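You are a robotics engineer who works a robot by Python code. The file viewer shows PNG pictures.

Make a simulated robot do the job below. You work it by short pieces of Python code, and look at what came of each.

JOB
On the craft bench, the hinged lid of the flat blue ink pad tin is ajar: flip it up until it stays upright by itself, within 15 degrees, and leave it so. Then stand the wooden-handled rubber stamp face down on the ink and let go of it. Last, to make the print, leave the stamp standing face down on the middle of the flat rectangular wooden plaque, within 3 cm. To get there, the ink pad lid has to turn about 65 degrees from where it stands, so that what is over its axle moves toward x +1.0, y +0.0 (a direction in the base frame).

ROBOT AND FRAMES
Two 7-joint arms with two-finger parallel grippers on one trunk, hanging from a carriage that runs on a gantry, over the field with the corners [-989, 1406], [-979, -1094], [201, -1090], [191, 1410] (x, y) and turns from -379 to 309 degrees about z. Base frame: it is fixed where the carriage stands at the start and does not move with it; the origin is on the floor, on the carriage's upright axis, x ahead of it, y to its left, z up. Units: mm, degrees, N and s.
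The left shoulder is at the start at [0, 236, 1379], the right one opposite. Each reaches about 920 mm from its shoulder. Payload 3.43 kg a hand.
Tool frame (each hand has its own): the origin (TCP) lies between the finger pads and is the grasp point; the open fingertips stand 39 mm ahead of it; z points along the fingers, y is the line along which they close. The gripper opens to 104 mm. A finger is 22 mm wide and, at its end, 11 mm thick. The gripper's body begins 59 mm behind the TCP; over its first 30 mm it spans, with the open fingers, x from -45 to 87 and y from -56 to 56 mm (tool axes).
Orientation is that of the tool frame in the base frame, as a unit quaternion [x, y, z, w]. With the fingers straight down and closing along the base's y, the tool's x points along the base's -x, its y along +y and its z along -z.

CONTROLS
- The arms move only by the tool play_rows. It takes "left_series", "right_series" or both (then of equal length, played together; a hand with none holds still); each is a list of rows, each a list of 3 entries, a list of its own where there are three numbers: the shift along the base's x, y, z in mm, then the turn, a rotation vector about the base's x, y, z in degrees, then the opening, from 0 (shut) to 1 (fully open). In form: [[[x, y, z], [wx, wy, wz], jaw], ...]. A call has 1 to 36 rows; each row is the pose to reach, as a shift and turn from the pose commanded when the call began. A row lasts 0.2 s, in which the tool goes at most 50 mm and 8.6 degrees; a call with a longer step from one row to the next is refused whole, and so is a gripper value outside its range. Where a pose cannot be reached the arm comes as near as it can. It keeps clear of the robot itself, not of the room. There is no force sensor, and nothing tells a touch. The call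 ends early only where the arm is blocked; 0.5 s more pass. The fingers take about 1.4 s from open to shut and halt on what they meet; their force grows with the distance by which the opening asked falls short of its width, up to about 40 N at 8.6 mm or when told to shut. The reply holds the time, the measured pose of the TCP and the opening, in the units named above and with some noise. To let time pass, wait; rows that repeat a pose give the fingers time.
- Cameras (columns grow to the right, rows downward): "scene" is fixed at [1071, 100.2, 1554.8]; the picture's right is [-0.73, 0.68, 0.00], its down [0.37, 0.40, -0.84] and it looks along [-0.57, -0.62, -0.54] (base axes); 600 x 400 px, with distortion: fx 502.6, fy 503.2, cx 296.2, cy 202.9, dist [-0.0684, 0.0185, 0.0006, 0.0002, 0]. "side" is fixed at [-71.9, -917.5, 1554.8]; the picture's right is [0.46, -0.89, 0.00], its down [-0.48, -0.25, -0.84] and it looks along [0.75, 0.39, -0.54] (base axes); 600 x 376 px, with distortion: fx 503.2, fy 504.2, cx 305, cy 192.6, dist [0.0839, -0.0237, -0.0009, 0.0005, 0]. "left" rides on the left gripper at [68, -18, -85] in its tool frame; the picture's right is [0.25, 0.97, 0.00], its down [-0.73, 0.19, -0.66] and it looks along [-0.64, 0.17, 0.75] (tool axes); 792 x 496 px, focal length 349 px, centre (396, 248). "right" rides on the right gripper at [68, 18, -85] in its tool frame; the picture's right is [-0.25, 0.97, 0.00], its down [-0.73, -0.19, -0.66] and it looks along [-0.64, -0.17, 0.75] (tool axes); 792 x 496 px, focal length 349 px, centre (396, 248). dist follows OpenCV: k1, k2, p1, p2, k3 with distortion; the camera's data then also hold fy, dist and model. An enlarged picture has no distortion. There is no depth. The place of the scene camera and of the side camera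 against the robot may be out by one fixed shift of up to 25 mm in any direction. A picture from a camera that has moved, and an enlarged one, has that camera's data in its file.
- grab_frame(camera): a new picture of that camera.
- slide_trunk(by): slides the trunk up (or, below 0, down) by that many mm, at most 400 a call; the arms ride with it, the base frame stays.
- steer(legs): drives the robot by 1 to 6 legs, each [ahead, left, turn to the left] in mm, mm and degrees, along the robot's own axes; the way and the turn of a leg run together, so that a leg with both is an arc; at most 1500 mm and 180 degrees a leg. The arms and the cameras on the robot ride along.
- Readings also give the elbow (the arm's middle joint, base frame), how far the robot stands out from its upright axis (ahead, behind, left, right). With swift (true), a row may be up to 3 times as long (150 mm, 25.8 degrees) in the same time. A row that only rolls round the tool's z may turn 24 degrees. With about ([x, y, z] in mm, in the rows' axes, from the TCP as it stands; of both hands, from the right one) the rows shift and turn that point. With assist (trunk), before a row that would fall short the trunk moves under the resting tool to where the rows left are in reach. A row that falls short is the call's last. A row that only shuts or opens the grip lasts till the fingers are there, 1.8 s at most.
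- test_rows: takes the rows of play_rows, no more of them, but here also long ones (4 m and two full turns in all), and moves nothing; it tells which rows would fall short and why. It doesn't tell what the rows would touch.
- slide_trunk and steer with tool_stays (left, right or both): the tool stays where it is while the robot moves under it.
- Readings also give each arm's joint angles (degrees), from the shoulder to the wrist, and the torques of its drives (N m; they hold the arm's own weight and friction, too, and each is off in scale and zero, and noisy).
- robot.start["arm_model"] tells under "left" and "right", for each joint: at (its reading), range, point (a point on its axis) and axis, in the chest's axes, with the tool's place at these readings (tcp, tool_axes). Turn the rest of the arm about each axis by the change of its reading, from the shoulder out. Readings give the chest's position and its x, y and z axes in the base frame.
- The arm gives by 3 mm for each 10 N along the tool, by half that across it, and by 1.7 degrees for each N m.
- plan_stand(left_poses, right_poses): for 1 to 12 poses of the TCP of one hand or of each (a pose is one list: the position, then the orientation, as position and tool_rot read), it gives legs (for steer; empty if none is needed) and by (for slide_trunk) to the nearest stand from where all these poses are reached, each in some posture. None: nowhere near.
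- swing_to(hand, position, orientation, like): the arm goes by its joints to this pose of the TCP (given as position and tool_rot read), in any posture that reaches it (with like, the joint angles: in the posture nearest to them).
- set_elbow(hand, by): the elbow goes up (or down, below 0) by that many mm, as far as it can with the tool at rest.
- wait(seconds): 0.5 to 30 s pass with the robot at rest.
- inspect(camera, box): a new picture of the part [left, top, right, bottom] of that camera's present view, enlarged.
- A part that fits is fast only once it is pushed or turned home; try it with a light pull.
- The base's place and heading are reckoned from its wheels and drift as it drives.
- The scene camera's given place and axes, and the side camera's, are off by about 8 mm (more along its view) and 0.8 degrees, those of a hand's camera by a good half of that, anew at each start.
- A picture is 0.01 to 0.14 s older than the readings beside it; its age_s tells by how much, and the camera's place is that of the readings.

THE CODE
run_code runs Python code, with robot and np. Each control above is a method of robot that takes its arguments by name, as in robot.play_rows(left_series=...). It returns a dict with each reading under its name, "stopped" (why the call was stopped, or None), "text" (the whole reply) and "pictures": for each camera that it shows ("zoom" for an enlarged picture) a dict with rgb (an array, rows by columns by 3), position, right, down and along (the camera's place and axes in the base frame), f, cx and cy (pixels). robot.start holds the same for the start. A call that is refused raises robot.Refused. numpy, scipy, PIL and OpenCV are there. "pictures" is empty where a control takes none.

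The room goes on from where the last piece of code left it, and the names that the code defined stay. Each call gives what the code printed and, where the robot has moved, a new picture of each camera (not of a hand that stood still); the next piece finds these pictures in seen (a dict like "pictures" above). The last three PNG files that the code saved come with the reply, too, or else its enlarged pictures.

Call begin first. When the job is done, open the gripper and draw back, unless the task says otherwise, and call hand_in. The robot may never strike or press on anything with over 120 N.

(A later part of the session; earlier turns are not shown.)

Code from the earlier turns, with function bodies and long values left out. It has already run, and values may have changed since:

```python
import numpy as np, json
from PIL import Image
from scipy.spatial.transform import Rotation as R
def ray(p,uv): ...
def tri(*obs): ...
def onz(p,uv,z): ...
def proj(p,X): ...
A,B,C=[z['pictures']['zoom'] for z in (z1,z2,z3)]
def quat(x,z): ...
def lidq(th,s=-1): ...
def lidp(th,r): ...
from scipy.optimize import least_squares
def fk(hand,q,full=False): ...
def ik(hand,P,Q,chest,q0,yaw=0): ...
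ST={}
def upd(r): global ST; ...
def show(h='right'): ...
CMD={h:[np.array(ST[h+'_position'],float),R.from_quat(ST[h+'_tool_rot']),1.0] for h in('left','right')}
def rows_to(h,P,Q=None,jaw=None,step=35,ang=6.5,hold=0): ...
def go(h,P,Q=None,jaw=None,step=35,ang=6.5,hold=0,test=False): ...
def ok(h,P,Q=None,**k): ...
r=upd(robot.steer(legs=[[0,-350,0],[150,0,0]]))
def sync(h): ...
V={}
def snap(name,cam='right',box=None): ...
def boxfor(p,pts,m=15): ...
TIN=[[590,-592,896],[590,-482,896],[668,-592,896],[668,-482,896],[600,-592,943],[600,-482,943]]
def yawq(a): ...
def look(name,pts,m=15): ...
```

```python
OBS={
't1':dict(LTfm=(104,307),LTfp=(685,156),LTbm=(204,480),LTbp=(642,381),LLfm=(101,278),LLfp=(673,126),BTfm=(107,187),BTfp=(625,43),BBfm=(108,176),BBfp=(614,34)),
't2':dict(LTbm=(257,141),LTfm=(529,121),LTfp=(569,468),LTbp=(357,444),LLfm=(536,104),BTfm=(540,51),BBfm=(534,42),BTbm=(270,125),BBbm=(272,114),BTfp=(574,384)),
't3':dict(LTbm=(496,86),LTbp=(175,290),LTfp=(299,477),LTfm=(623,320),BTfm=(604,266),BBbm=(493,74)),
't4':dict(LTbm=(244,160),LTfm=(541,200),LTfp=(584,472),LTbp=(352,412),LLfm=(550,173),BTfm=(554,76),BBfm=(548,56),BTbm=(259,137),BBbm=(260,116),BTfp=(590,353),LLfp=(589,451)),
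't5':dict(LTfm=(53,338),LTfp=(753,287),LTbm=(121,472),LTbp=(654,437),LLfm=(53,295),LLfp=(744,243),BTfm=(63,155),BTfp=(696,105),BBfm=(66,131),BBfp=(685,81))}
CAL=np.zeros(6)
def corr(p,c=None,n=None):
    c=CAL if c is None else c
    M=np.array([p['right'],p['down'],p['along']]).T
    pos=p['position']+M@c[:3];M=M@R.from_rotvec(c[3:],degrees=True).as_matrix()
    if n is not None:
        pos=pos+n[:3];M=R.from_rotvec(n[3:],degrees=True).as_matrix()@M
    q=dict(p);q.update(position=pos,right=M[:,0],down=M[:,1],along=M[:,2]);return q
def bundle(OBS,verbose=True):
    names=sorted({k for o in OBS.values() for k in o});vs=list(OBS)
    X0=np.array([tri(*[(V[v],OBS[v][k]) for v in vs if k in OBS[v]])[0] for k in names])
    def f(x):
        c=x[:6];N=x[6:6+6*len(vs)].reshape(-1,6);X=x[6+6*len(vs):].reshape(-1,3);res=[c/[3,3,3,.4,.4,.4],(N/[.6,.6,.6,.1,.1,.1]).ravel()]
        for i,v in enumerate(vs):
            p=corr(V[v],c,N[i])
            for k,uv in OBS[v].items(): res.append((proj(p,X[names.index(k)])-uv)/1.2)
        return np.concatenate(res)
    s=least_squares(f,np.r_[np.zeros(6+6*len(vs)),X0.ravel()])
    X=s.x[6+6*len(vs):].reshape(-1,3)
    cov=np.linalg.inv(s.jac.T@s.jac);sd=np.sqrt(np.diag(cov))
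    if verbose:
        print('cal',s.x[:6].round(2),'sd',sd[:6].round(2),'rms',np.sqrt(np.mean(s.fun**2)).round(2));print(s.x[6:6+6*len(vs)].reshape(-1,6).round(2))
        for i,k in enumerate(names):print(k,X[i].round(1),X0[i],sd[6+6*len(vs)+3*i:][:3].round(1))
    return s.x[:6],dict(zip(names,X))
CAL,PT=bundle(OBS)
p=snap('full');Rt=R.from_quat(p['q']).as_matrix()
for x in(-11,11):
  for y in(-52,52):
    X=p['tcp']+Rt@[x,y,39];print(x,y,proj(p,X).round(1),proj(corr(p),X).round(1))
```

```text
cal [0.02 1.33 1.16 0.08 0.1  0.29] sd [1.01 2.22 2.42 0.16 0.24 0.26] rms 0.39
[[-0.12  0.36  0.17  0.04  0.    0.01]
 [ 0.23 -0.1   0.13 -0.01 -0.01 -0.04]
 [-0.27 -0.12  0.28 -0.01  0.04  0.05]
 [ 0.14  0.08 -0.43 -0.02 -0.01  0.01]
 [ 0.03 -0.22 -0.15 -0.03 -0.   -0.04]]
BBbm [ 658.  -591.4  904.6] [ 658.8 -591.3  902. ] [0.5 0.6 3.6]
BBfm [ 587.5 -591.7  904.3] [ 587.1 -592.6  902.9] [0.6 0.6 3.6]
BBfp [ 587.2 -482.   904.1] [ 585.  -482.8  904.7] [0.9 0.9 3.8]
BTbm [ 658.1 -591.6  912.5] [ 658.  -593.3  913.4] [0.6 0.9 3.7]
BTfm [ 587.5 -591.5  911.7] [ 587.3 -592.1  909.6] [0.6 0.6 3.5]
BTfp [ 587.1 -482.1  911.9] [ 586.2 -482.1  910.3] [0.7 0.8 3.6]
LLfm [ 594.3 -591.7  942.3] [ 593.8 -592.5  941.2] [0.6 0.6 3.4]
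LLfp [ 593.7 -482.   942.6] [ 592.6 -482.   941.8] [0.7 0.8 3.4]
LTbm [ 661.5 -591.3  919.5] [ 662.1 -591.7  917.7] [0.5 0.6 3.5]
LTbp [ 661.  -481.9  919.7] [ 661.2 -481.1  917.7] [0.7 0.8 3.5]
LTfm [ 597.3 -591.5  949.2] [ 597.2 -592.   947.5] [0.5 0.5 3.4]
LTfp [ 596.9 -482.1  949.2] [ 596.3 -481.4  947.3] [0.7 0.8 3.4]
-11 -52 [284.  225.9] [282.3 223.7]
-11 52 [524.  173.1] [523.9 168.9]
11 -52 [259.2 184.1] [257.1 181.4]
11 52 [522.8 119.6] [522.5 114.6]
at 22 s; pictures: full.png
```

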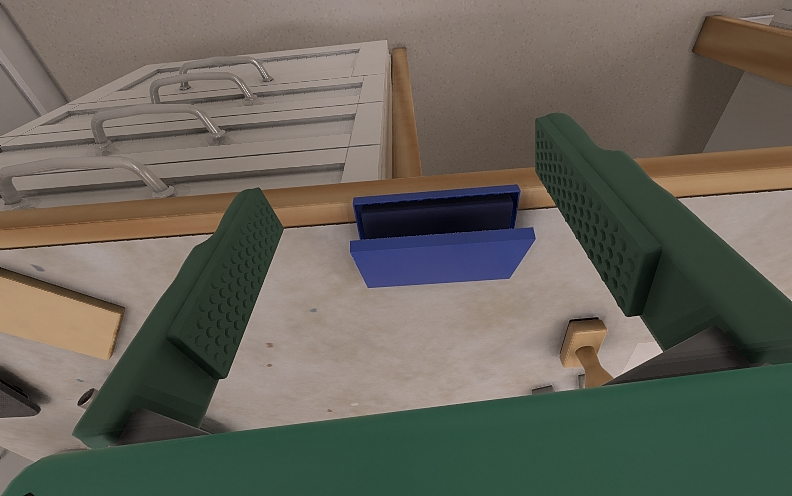

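```python
H=np.array([658.,-537,912.])
def lidp(th,r,n=0):
    t=np.radians(th);return H+r*np.array([-np.cos(t),0,np.sin(t)])+n*np.array([np.sin(t),0,np.cos(t)])
if ok('right',[540,-537,1030],lidq(70)):
    go('right',[540,-537,1030],lidq(70),jaw=0.35)
    if ok('right',lidp(25,150,4),lidq(25)):
        go('right',lidp(25,150,4),lidq(25),hold=2);look('t6',TIN,25)
```

```text
25.5 right [539.3, -537.3, 1032.0] [0.697, -0.696, 0.124, -0.122] w 35.8 q [-8.8, -38.5, 46.1, 105.5, 139.0, 114.4, 60.2] tq [0.73, 5.9, 13.25, 12.69, -0.22, -0.32, 0.13]
27.6 right [523.4, -536.4, 978.4] [-0.595, 0.596, -0.38, 0.382] w 35.8 q [-15.5, -50.0, 14.7, 119.8, 136.7, 28.4, 123.1] tq [0.51, 0.11, 8.56, 13.4, -0.51, -0.9, 0.09]
at 28 s; pictures: scene, right, side, t6.png
```

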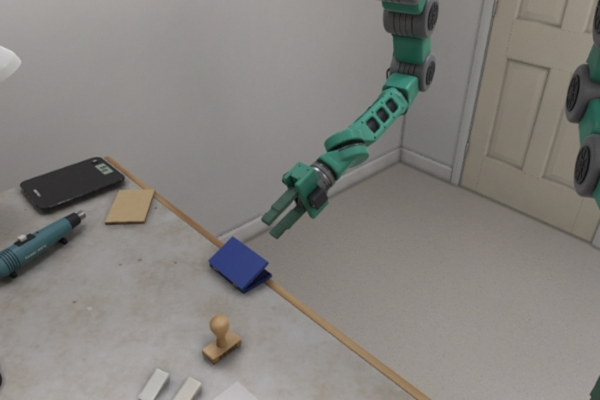

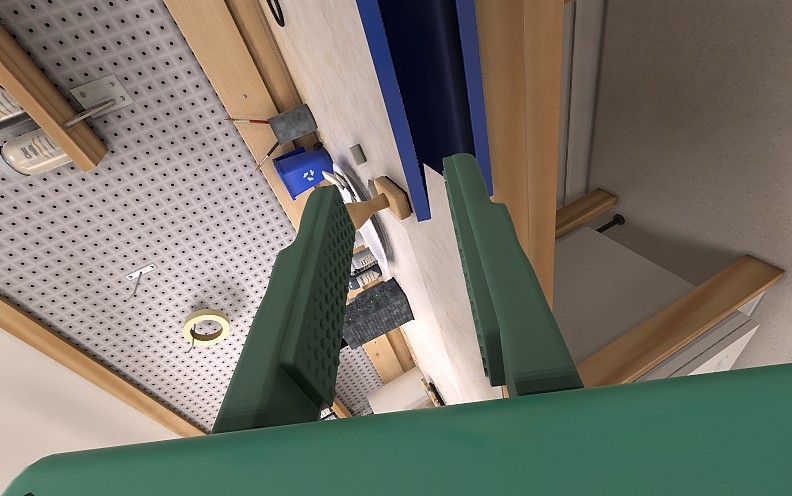

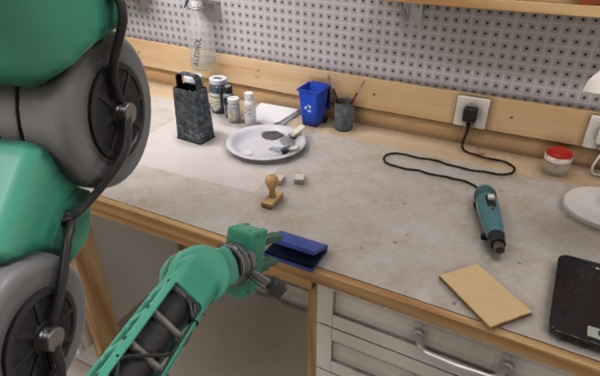

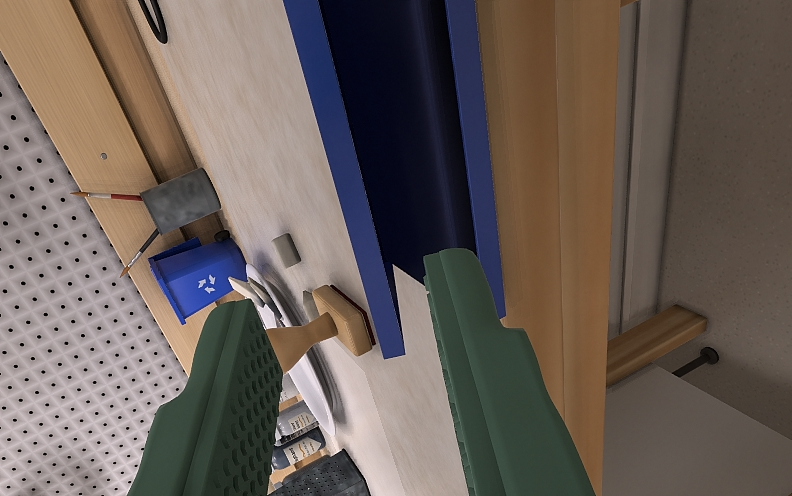

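```python
p=corr(V['t6'])
for k in('LTfp','LLfp','BTfp','BBfp'):print(k,proj(p,PT[k]).round(1))
OBS['t6']=dict(LTfp=(384,359),LLfp=(405,354),BBfp=(505,316))
CAL,PT=bundle(OBS)
p=snap('f6',box=[290,130,530,280]);Rt=R.from_quat(p['q']).as_matrix();w=ST['right_gripper_width']/2
for x in(-11,11):
  for y in(-w-11,-w,w,w+11):
    X=p['tcp']+Rt@[x,y,39];print(x,y,proj(p,X).round(1),proj(corr(p),X).round(1))
s=snap('s6',cam='scene',box=[190,170,340,300])
```

```text
LTfp [371.8 357.7]
LLfp [391.7 353.7]
BTfp [473.6 324.3]
BBfp [491.5 315.2]
cal [-0.21 -1.25  3.82  0.11  0.11  0.24] sd [0.97 0.91 1.65 0.16 0.24 0.25] rms 0.4
[[-0.03  0.42  0.13  0.04 -0.    0.02]
 [ 0.21 -0.1   0.1  -0.01 -0.01 -0.04]
 [-0.24 -0.22  0.25 -0.02  0.04  0.06]
 [ 0.09 -0.05 -0.53 -0.03 -0.    0.01]
 [-0.02 -0.19 -0.23 -0.03  0.   -0.03]
 [-0.01  0.14  0.28  0.02 -0.02  0.01]]
BBbm [ 658.2 -591.6  900.1] [ 658.8 -591.3  902. ] [0.5 0.6 1. ]
BBfm [ 587.5 -591.9  899.9] [ 587.1 -592.6  902.9] [0.5 0.5 0.9]
BBfp [ 587.  -481.9  899.7] [ 587.2 -481.1  899.2] [0.7 0.7 1. ]
BTbm [ 658.2 -591.7  908.1] [ 658.  -593.3  913.4] [0.6 0.8 1.5]
BTfm [ 587.5 -591.7  907.3] [ 587.3 -592.1  909.6] [0.5 0.5 0.9]
BTfp [ 587.  -482.   907.4] [ 586.2 -482.1  910.3] [0.6 0.7 1. ]
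LLfm [ 594.3 -591.9  938.1] [ 593.8 -592.5  941.2] [0.5 0.5 0.9]
LLfp [ 593.7 -481.9  938.1] [ 593.1 -481.2  939.8] [0.6 0.6 0.9]
LTbm [ 661.7 -591.4  915.1] [ 662.1 -591.7  917.7] [0.5 0.5 0.9]
LTbp [ 661.1 -481.7  915.2] [ 661.2 -481.1  917.7] [0.6 0.6 1. ]
LTfm [ 597.4 -591.7  945. ] [ 597.2 -592.   947.5] [0.5 0.5 0.9]
LTfp [ 596.8 -482.   944.8] [ 596.3 -481.1  946.5] [0.6 0.6 0.9]
-11 -28.9 [154.7 272.8] [148.5 282.5]
-11 -17.9 [233.9 255.2] [229.7 264.3]
-11 17.9 [505.4 195.1] [508.2 201.6]
-11 28.9 [593.3 175.6] [598.3 181.4]
11 -28.9 [ 88.9 126.8] [ 79.9 133.4]
11 -17.9 [175.4 105.6] [168.7 111.2]
11 17.9 [473.2  32.3] [475.   34.8]
11 28.9 [570.1   8.4] [574.7   9.9]
at 28 s; pictures: f6.png, s6.png
```

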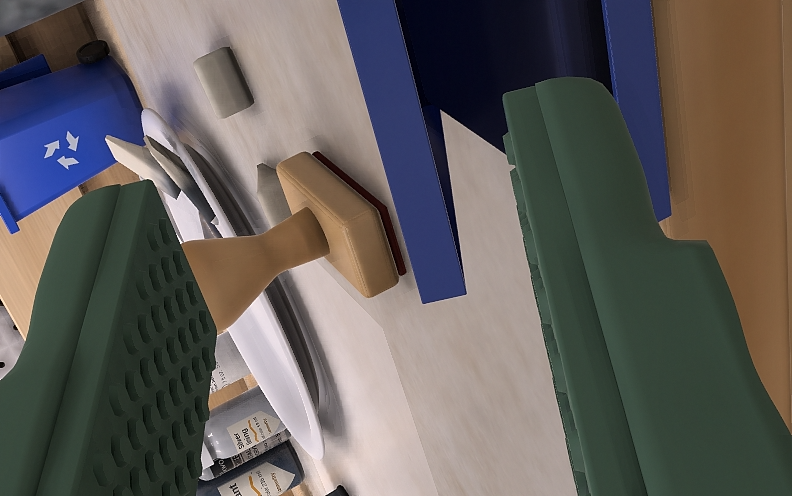

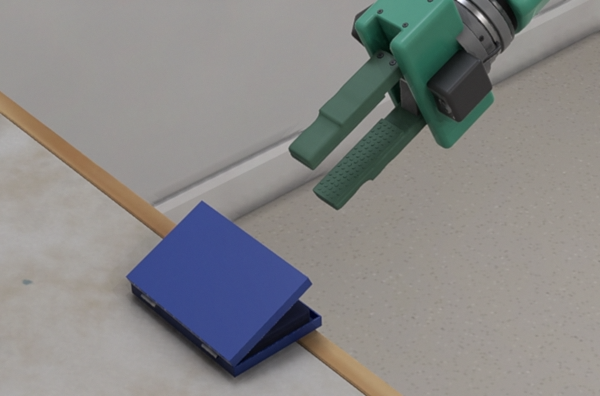

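```python
H=np.array([658.2,-537,907.6])
go('right',lidp(25,150,4),lidq(25),jaw=19/104,hold=3)
go('right',lidp(25,39+77,4),lidq(25),step=10,hold=2)
p=snap('f7',box=[280,80,540,243]);s=snap('s7',cam='scene',box=[195,205,315,295]);s=snap('d7',cam='side',box=[245,215,345,285])
```

```text
28.5 right [524.0, -537.9, 974.6] [-0.595, 0.596, -0.38, 0.382] w 19.4 q [-15.3, -49.6, 14.5, 119.2, 136.6, 27.9, 123.5] tq [1.21, 0.25, 8.23, 13.19, -0.4, -0.93, 0.05]
29.8 right [555.1, -536.6, 961.4] [-0.595, 0.596, -0.38, 0.382] w 19.4 q [-13.2, -44.0, 15.6, 113.1, 141.3, 27.0, 118.7] tq [0.9, 1.35, 9.11, 13.52, -0.4, -0.87, 0.03]
at 30 s; pictures: scene, right, side, f7.png, s7.png, d7.png
```

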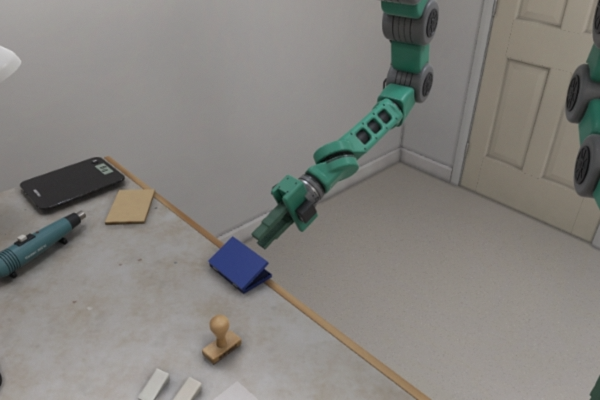

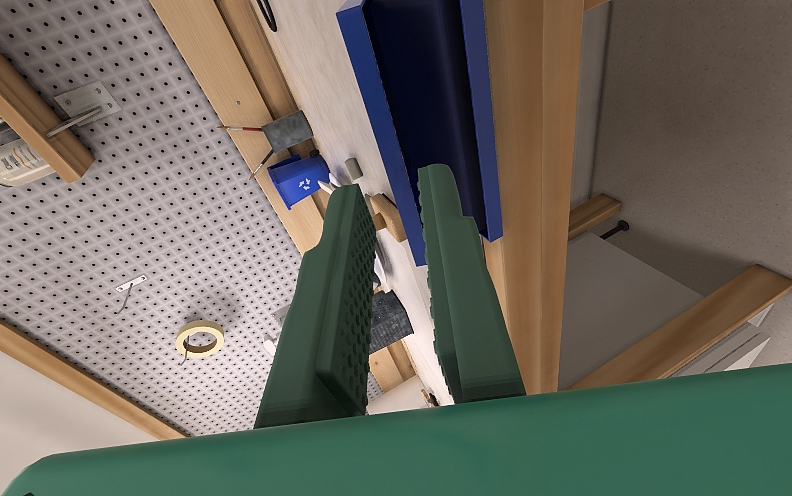

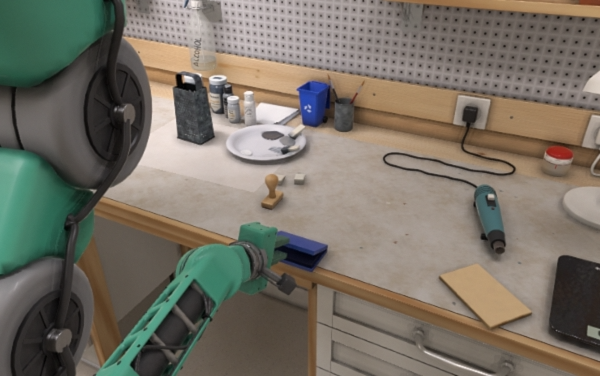

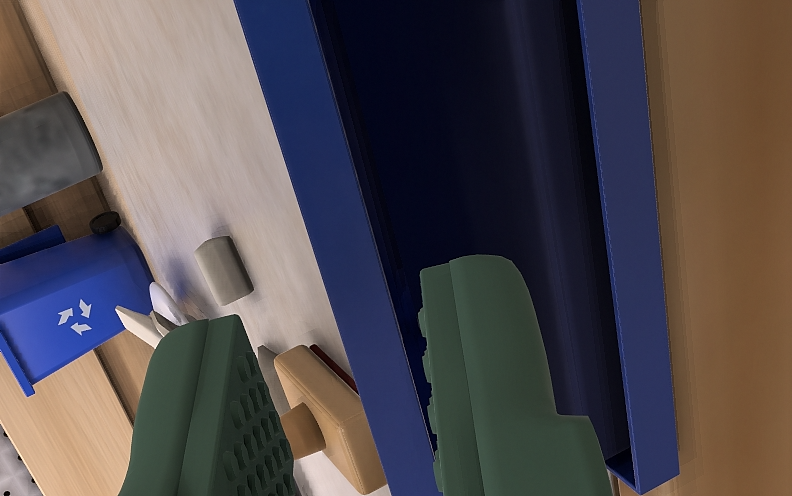

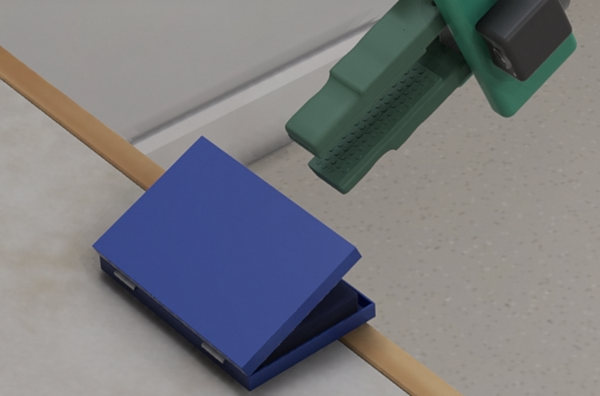

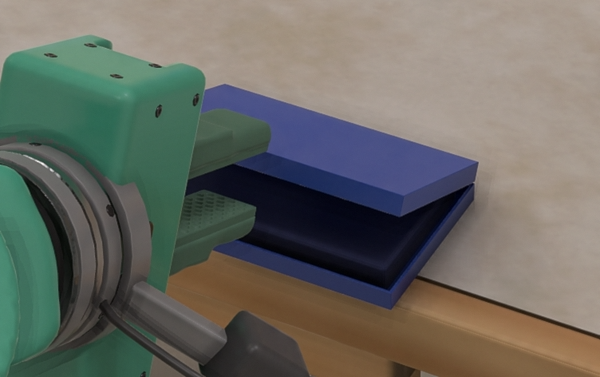

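```python
# correct the fixed cameras with the tin's corners (small turn of each)
def fitfixed(pairs):
    def f(n):
        return np.concatenate([(proj(corr(p,np.zeros(6),n),X)-uv) for p,X,uv in pairs]+[n/[12,12,12,.8,.8,.8]])
    s=least_squares(f,np.zeros(6));print(s.x.round(2),np.abs(s.fun[:-6]).max().round(1));return s.x
NS=fitfixed([(A,PT[k],uv) for k,uv in dict(LTfm=(265,103),LTfp=(435,228),LTbp=(311,364),LTbm=(141,226),LLfp=(443,239),BTfp=(458,291),BBfp=(458,306)).items()])
ND=fitfixed([(B,PT[k],uv) for k,uv in dict(LTfm=(405,196),LTfp=(137,111),LTbp=(225,84),LTbm=(478,162),LLfp=(134,131),LLfm=(401,216),BTfp=(129,205),BBfp=(129,222),BTfm=(391,291),BBfm=(391,309)).items()])
cs=lambda p:corr(p,np.zeros(6),NS);cd=lambda p:corr(p,np.zeros(6),ND)
def intool(X,p): return (R.from_quat(p['q']).inv().apply(X-p['tcp'])).round(1)
X,e=tri((cs(V['s7']),(309,163)),(cd(V['d7']),(256,207)),(corr(V['f7']),(420,270)));print(X,e,intool(X,V['f7']))
X,e=tri((cs(V['s7']),(309,163)),(cd(V['d7']),(256,207)));print(X,e,intool(X,V['f7']))
X,e=tri((cd(V['d7']),(268,151)),(corr(V['f7']),(239,315)));print(X,e,intool(X,V['f7']))
def tipx(p,uv,x=10):
    o,d=ray(corr(p),uv);Ri=R.from_quat(p['q']).inv();o=Ri.apply(o-p['tcp']);d=Ri.apply(d);return (o+d*(x-o[0])/d[0]).round(1)
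print(tipx(V['f7'],(420,270)),tipx(V['f7'],(239,315)))
print(tipx(V['f6'],(503,94)),tipx(V['f6'],(152,181)))
print(tipx(V['full'],(535,119)),tipx(V['full'],(259,188)))
```

```text
[-5.45 -5.68  6.95  0.49  0.14 -0.19] 1.7
[-12.73  -4.26  -0.58   0.34  -0.54  -0.28] 2.0
[ 571.2 -545.7  941.3] [0.2, 0.4, 0.4] [ 9.2 11.5 23. ]
[ 571.3 -545.7  941.5] [0.2, 0.2] [ 9.2 11.3 23. ]
[ 581.3 -545.2  959.6] [0.4, 0.4] [ 8.6 -9.4 24.5]
[10.  11.9 21.6] [10.  -8.4 21.1]
[10.  19.4 25.9] [ 10.  -18.6  25.3]
[10.  55.3 39.8] [ 10.  -50.8  39.2]
at 30 s; pictures: none, as the robot has not moved
```

```python
go('right',lidp(25,23+57,4),lidq(25),step=6,hold=2)
p=snap('f8',box=[280,80,540,243]);s=snap('s8',cam='scene',box=[195,205,315,295]);s=snap('d8',cam='side',box=[245,215,345,285])
```

```text
31.7 right [585.1, -535.7, 945.5] [-0.595, 0.596, -0.38, 0.382] w 19.4 q [-11.5, -38.1, 16.1, 106.6, 144.8, 26.1, 115.2] tq [0.82, 2.83, 9.99, 13.65, -0.44, -1.02, 0.1]
at 32 s; pictures: scene, right, side, f8.png, s8.png, d8.png
```

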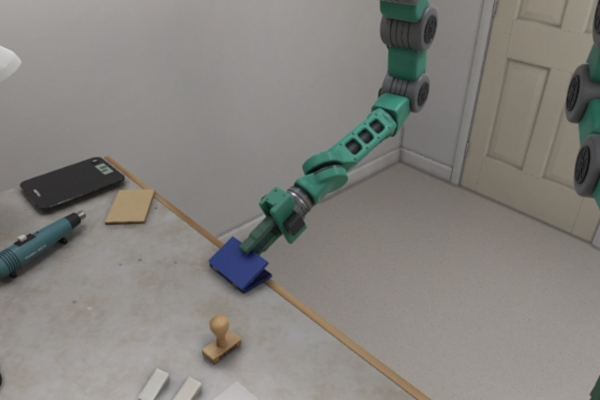

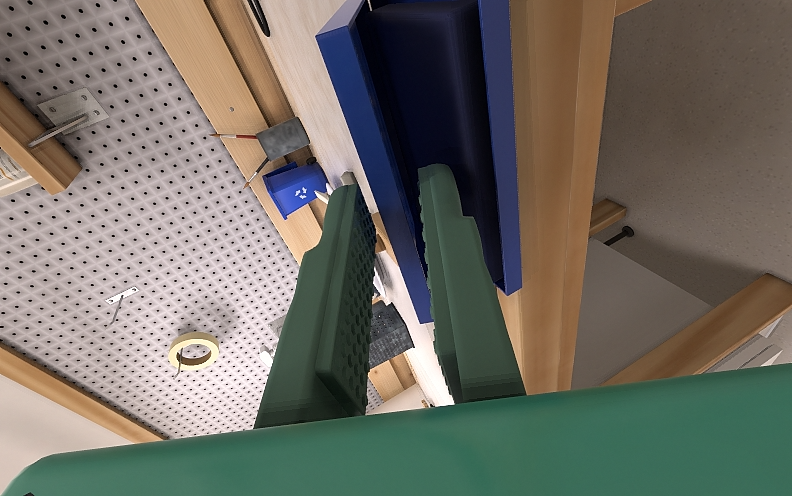

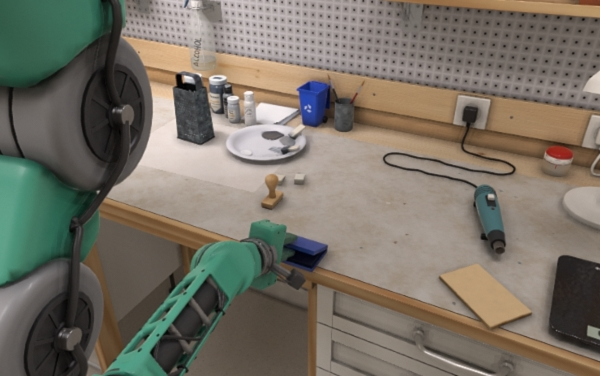

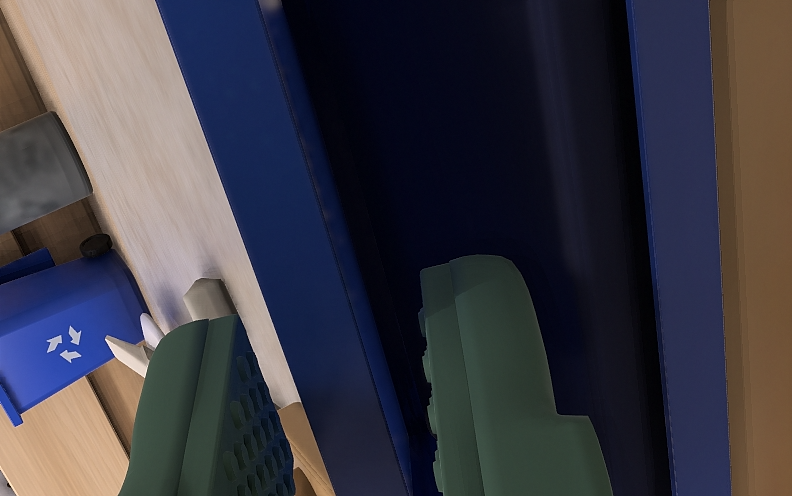

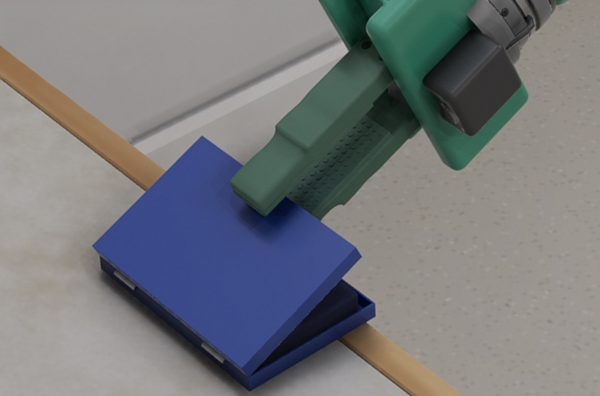

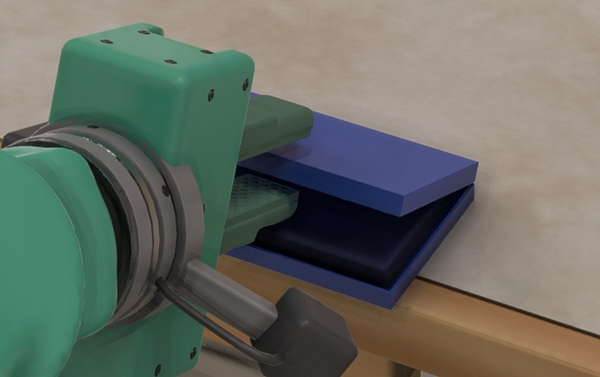

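```python
def path(h,poses,jaw=None,hold=2,test=False):
    p0,r0,j0=CMD[h];jaw=j0 if jaw is None else jaw
    rows=[[list(map(float,np.array(P)-p0)),list(map(float,(R.from_quat(Q)*r0.inv()).as_rotvec(degrees=True))),float(jaw)] for P,Q in poses]
    rows+=[rows[-1]]*hold
    t=robot.test_rows(**{h+'_series':rows})['text']
    if 'every row is in reach' not in t: print(t);return
    if test: print('ok');return
    r=upd(robot.play_rows(**{h+'_series':rows}))
    P,Q=poses[-1];err=np.linalg.norm(np.array(ST[h+'_position'])-P)
    if r.get('stopped') or err>6: print('err',err,r['text'][:500]);sync(h)
    else: CMD[h]=[np.array(P,float),R.from_quat(Q),jaw]
    show(h)
path('right',[(lidp(t,80,9.5),lidq(t)) for t in np.linspace(25,92,24)],test=True)
ps=[(lidp(25,80,n),lidq(25)) for n in (6,8,9.5)]+[(lidp(t,80,9.5),lidq(t)) for t in np.linspace(26.5,42,10)]
path('right',ps)
s=snap('s9',cam='scene',box=[195,205,315,295]);s=snap('d9',cam='side',box=[245,215,345,285])
```

```text
ok
34.8 right [604.5, -537.0, 969.0] [-0.645, 0.647, -0.286, 0.288] w 19.4 q [-9.4, -34.9, 26.3, 105.9, 155.3, 58.6, 86.7] tq [1.13, 5.5, 11.49, 12.83, -0.38, -0.97, 0.11]
at 35 s; pictures: scene, right, side, s9.png, d9.png
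```

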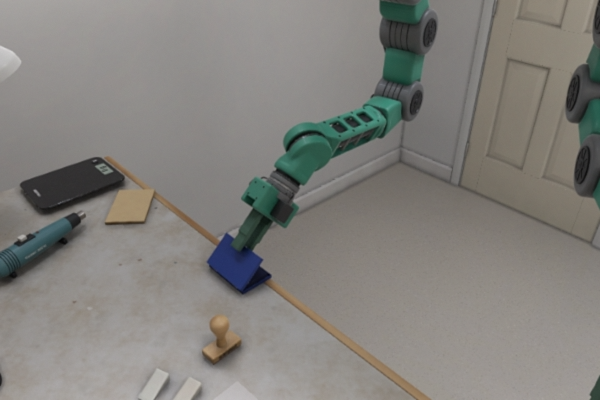

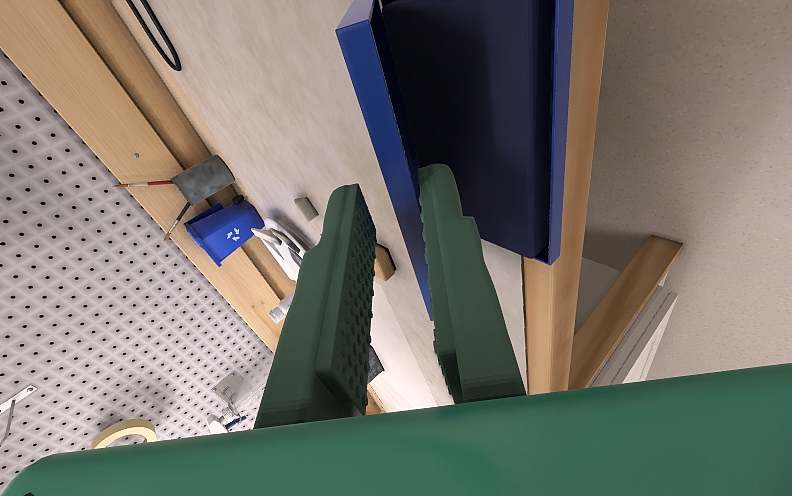

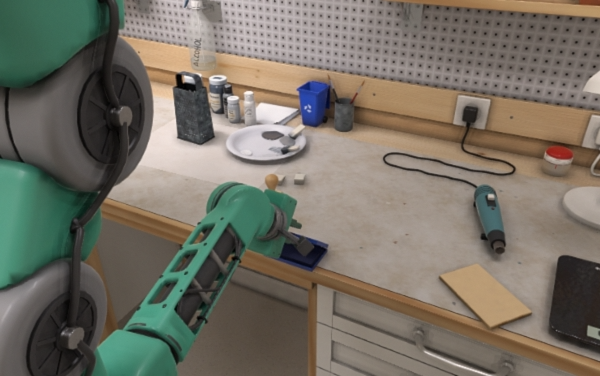

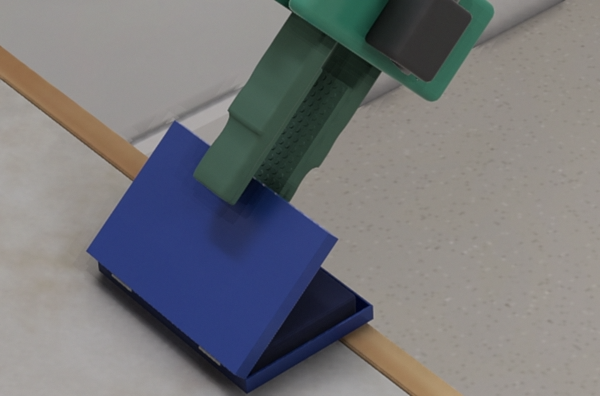

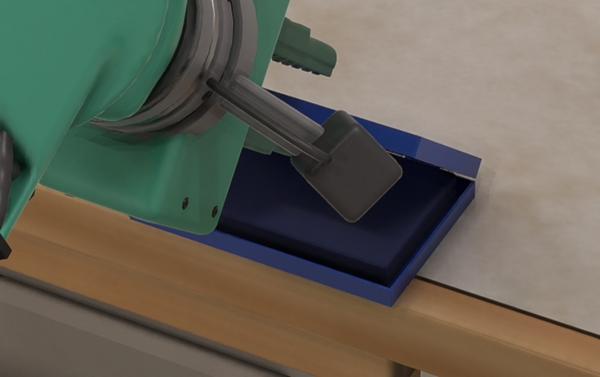

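```python
H=np.array([659.7,-537,907.6])
path('right',[(lidp(t,80,9.5),lidq(t)) for t in np.linspace(43,60,12)])
s=snap('s10',cam='scene',box=[195,205,315,295]);s=snap('d10',cam='side',box=[245,215,345,285])
```

```text
37.7 right [627.3, -537.3, 982.4] [0.683, -0.683, 0.183, -0.182] w 19.4 q [-7.5, -24.0, 34.4, 95.7, 149.0, 91.1, 70.5] tq [1.01, 9.06, 13.9, 12.76, -0.24, -0.64, 0.09]
at 38 s; pictures: scene, right, side, s10.png, d10.png
```

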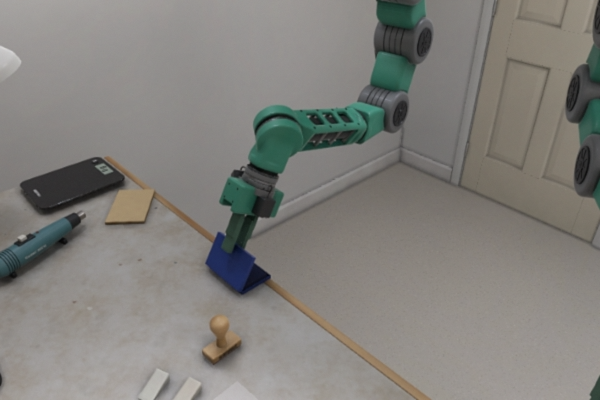

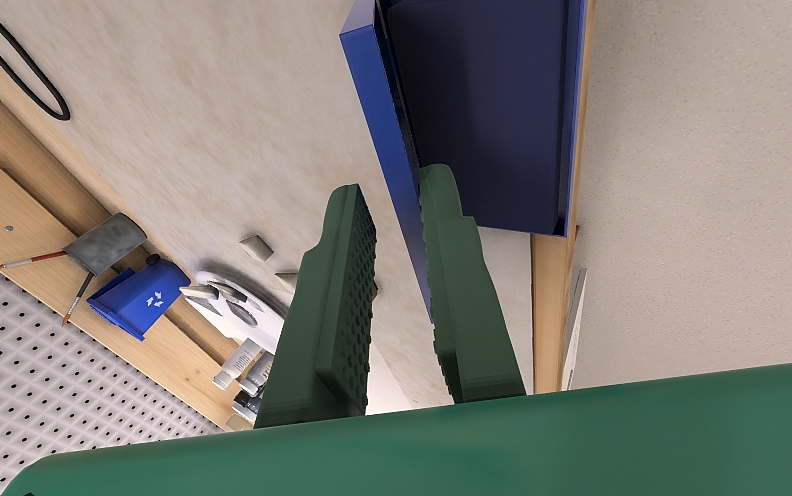

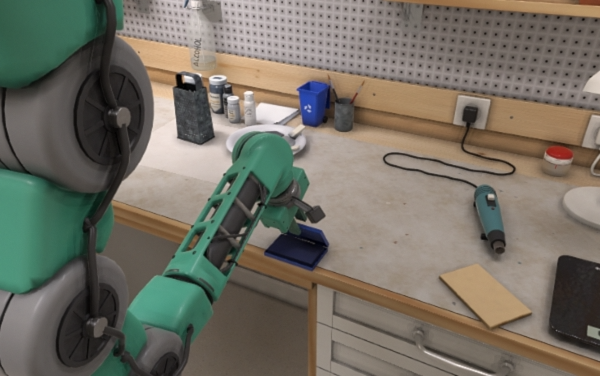

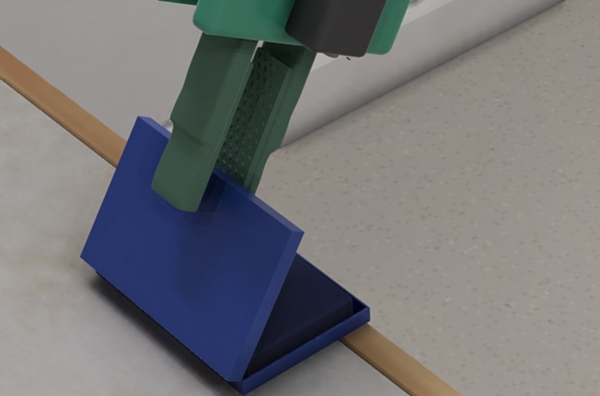

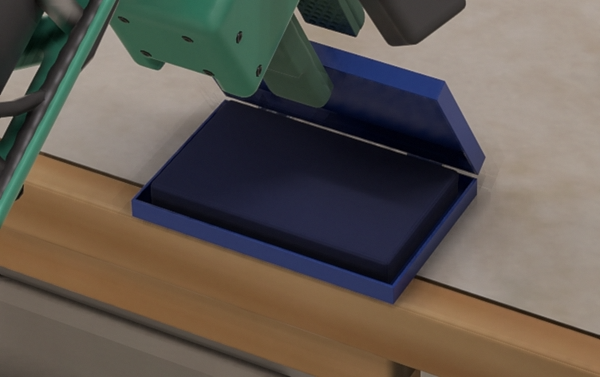

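```python
S,Dd=cs(V['s10']),cd(V['d10'])
print('BTfp',onz(S,(370,308),907.5),onz(Dd,(131,200),907.5),'BTfm',onz(Dd,(394,285),907.5),'BTbm',onz(Dd,(477,179),907.5))
a=tri((S,(137,116)),(Dd,(446,81)));b=tri((S,(80,257)),(Dd,(485,158)));print(a,b,np.degrees(np.arctan2(a[0][2]-b[0][2],b[0][0]-a[0][0])))
H=np.array([662,-537,907.6])
path('right',[(lidp(t,80,9.0),lidq(t)) for t in np.linspace(60.5,78,12)])
s=snap('s11',cam='scene',box=[195,205,315,295]);s=snap('d11',cam='side',box=[245,215,345,285])
```

```text
BTfp [ 590.9 -480.5  907.5] [ 590.2 -481.   907.5] BTfm [ 591.7 -590.6  907.5] BTbm [ 660.8 -591.5  907.5]
(array([ 631.4, -591.5,  973.1]), [0.2, 0.2]) (array([ 668.7, -591.4,  912.2]), [0.3, 0.3]) 58.513385834966655
40.6 right [653.2, -537.0, 988.3] [0.704, -0.702, 0.073, -0.076] w 19.4 q [-6.0, -8.9, 39.4, 77.2, 139.4, 117.6, 56.3] tq [1.04, 13.27, 15.49, 12.52, -0.13, -0.36, 0.11]
at 41 s; pictures: scene, right, side, s11.png, d11.png
```

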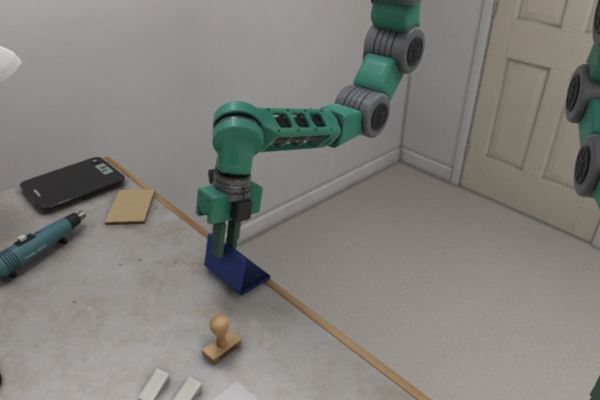

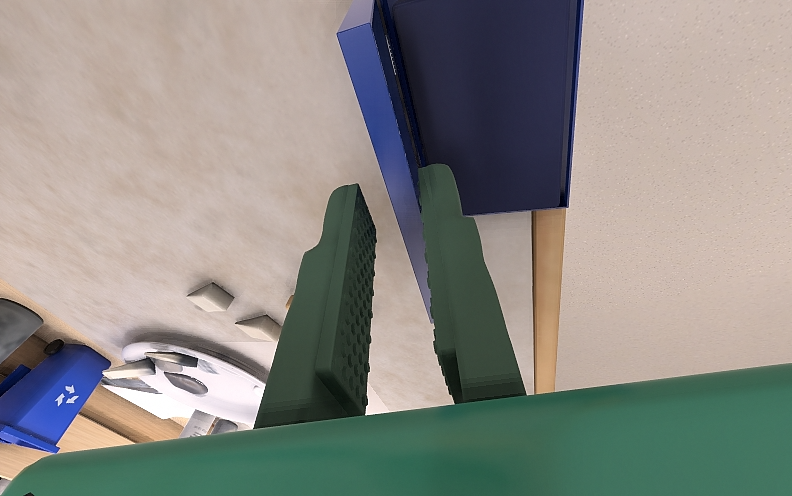

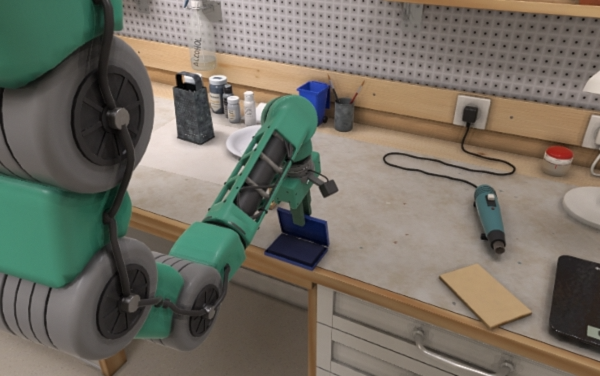

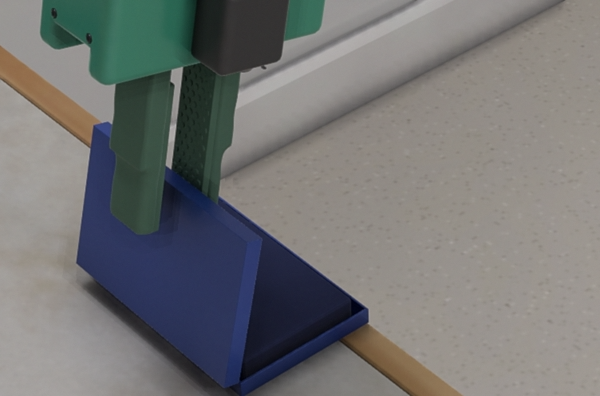

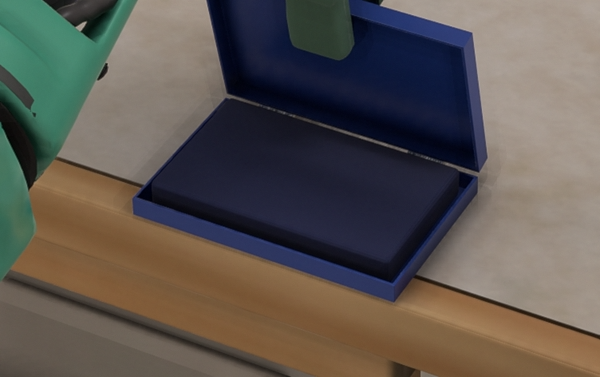

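```python
H=np.array([663,-537,907.6])
path('right',[(lidp(t,80,9.0),lidq(t)) for t in np.linspace(79,92,10)])
s=snap('s12',cam='scene',box=[190,205,310,295])
go('right',lidp(92,80,4),lidq(92),step=2,hold=4)
s=snap('s13',cam='scene',box=[190,205,310,295]);s=snap('d13',cam='side',box=[240,195,360,280])
```

```text
43.1 right [673.7, -536.9, 987.3] [0.707, -0.707, -0.011, 0.014] w 19.4 q [-5.3, 5.9, 39.6, 57.7, 130.8, 133.3, 46.2] tq [1.08, 17.05, 16.9, 12.21, -0.16, -0.06, 0.13]
44.6 right [669.1, -536.4, 987.6] [0.707, -0.707, -0.011, 0.014] w 19.4 q [-5.3, 4.4, 40.3, 58.9, 130.5, 133.7, 45.9] tq [1.31, 17.03, 16.51, 12.03, -0.13, -0.04, 0.08]
at 45 s; pictures: scene, right, side, s12.png, s13.png, d13.png
```

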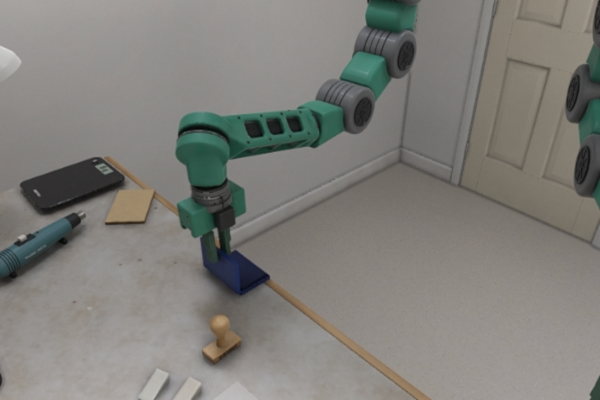

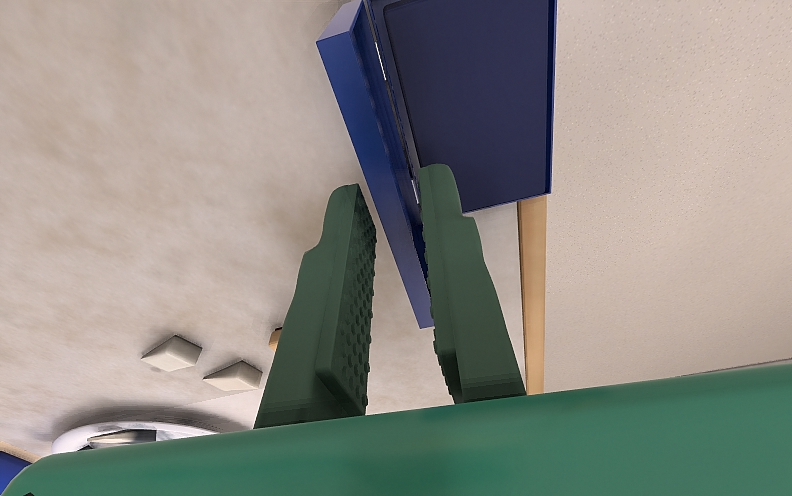

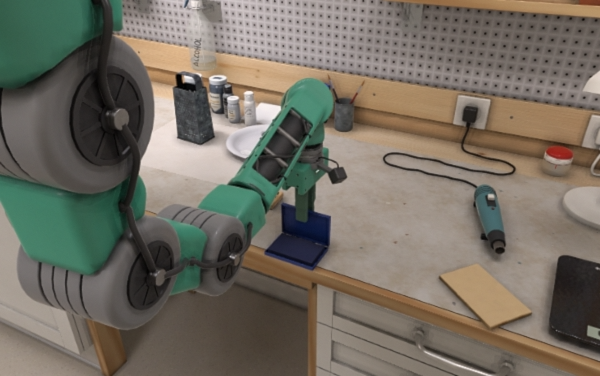

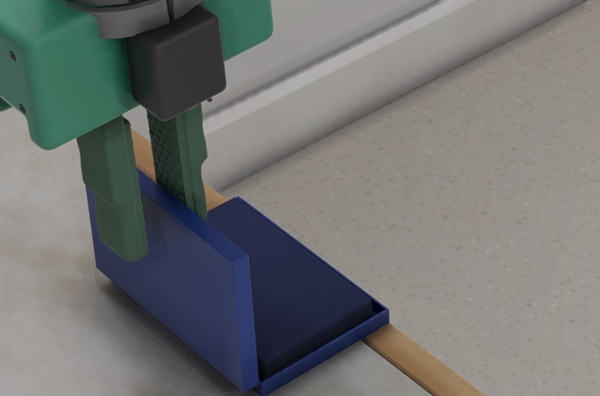

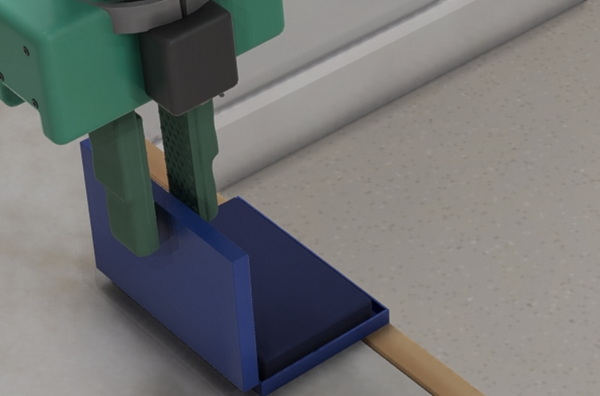

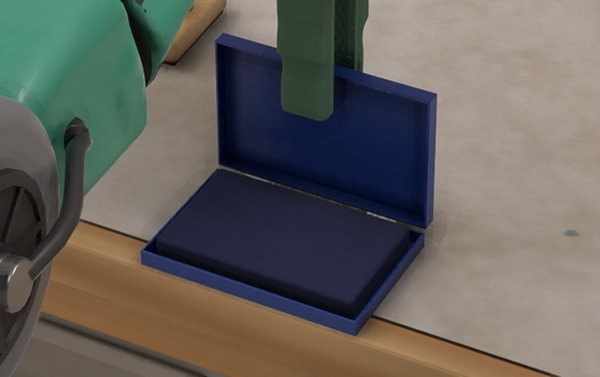

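```python
go('right',lidp(92,125,4),lidq(92),step=10)
go('right',[660,-600,1070],yawq(90),jaw=1.0,hold=4)
TIN2=[[590,-592,900],[590,-482,900],[672,-592,900],[672,-482,900],[672,-592,980],[672,-482,980]]
look('u1',TIN2,10)
STP=[[735,-415,900],[805,-415,900],[735,-380,900],[805,-380,900],[770,-398,980]]
go('right',[770,-480,1070],yawq(90),hold=2)
look('a1',STP,10)
s=snap('s14',cam='scene',box=[190,220,300,300])
```

```text
46.1 right [670.9, -537.1, 1034.1] [0.707, -0.707, -0.011, 0.014] w 19.4 q [-5.3, 4.2, 46.4, 57.7, 124.0, 142.7, 39.4] tq [0.64, 16.85, 17.35, 12.08, -0.19, 0.01, 0.05]
47.7 right [658.2, -601.0, 1071.3] [0.707, -0.707, 0.0, -0.002] w 103.8 q [1.7, -1.9, 54.9, 60.1, 119.4, 148.8, 27.7] tq [0.74, 16.53, 16.78, 11.69, -0.19, -0.04, 0.15]
49.3 right [769.1, -477.8, 1069.7] [0.707, -0.707, 0.0, -0.002] w 103.8 q [-9.7, 34.6, 28.6, 41.2, 132.1, 131.6, 51.7] tq [1.52, 22.64, 18.1, 12.38, -0.04, -0.14, 0.13]
at 49 s; pictures: scene, right, side, u1.png, a1.png, s14.png
```

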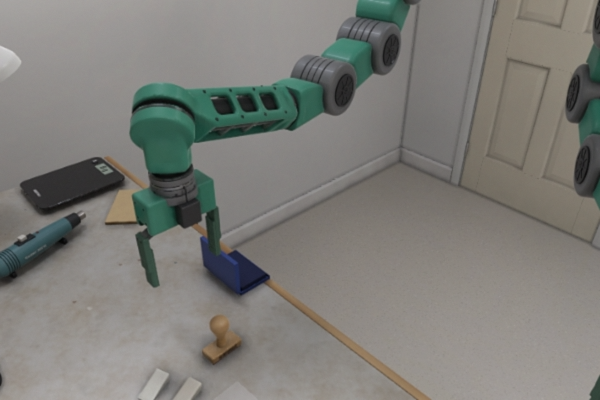

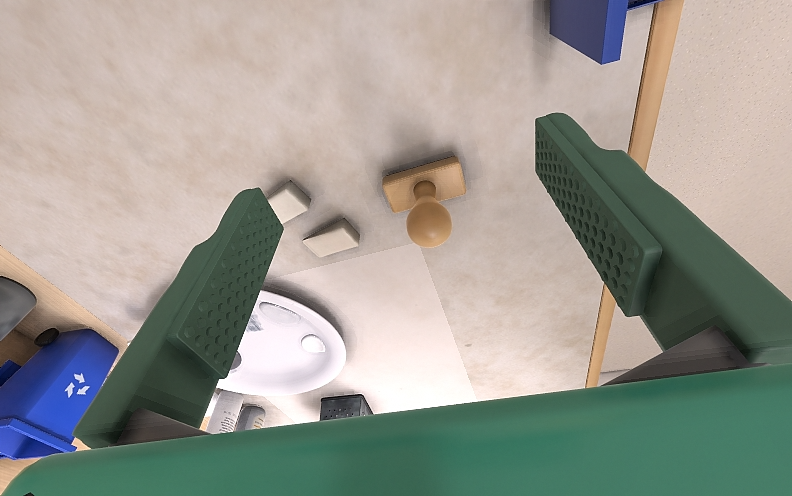

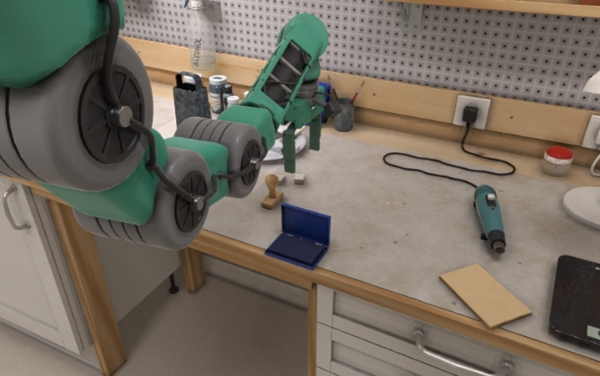

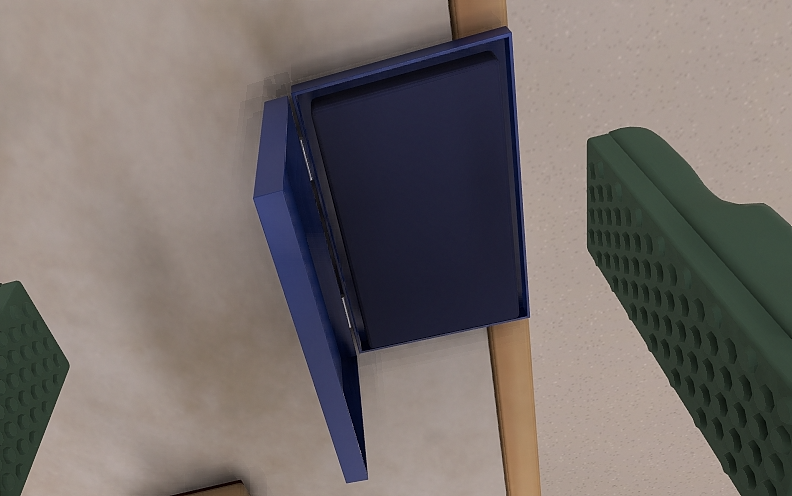

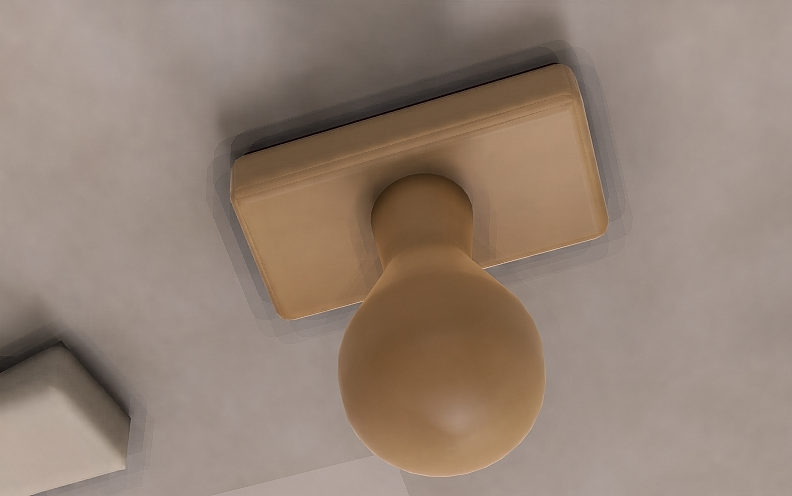

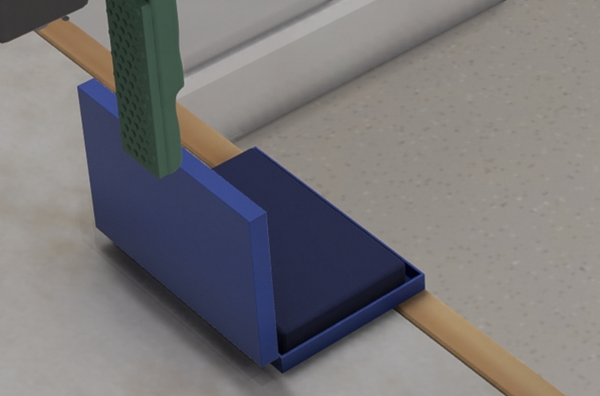

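```python
S,U,Dd=cs(V['s14']),corr(V['u1']),cd(V['d13'])
a=tri((S,(77,86)),(U,(253,197)),(Dd,(437,94)));b=tri((S,(96,226)),(U,(264,102)),(Dd,(433,220)));print(a,b,np.degrees(np.arctan2(a[0][2]-b[0][2],b[0][0]-a[0][0])))
a=tri((S,(251,221)),(U,(346,482)));print(a,onz(S,(262,367),908))
for k,uv in dict(fm=(512,34),fp=(529,317),bp=(360,352),bm=(292,96)).items():print(k,onz(U,uv,907.5))
print('pad fm',tri((U,(502,62)),(Dd,(351,303))), 'pad bm',tri((U,(313,112)),(Dd,(407,229))))
print('pad fp',tri((S,(404,262)),(Dd,(157,240))))
go('right',[715,-420,1050],yawq(20),hold=2)
look('a2',STP,10)
```

```text
(array([ 673.3, -591.2,  979.7]), [0.3, 0.4, 0.6]) (array([ 672.9, -591.1,  908.7]), [0.4, 0.5, 0.4]) 90.32278970895973
(array([ 673. , -481.8,  979.4]), [0.8, 0.8]) [ 672.4 -481.6  908. ]
fm [ 593.5 -590.6  907.5]
fp [ 594.  -481.9  907.5]
bp [ 663.9 -482.3  907.5]
bm [ 664.2 -590.2  907.5]
pad fm (array([ 598.1, -585.2,  912.2]), [0.4, 0.4]) pad bm (array([ 658.6, -584.3,  910.4]), [0.1, 0.1])
pad fp (array([ 597.3, -487. ,  912.3]), [0.2, 0.2])
51.9 right [714.3, -420.6, 1050.5] [-0.172, 0.985, 0.0, 0.0] w 103.8 q [-16.3, 25.7, 24.7, 58.3, 126.4, 139.5, 123.1] tq [1.38, 21.43, 17.03, 11.79, 0.0, -0.03, 0.02]
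at 52 s; pictures: scene, right, side, a2.png
```

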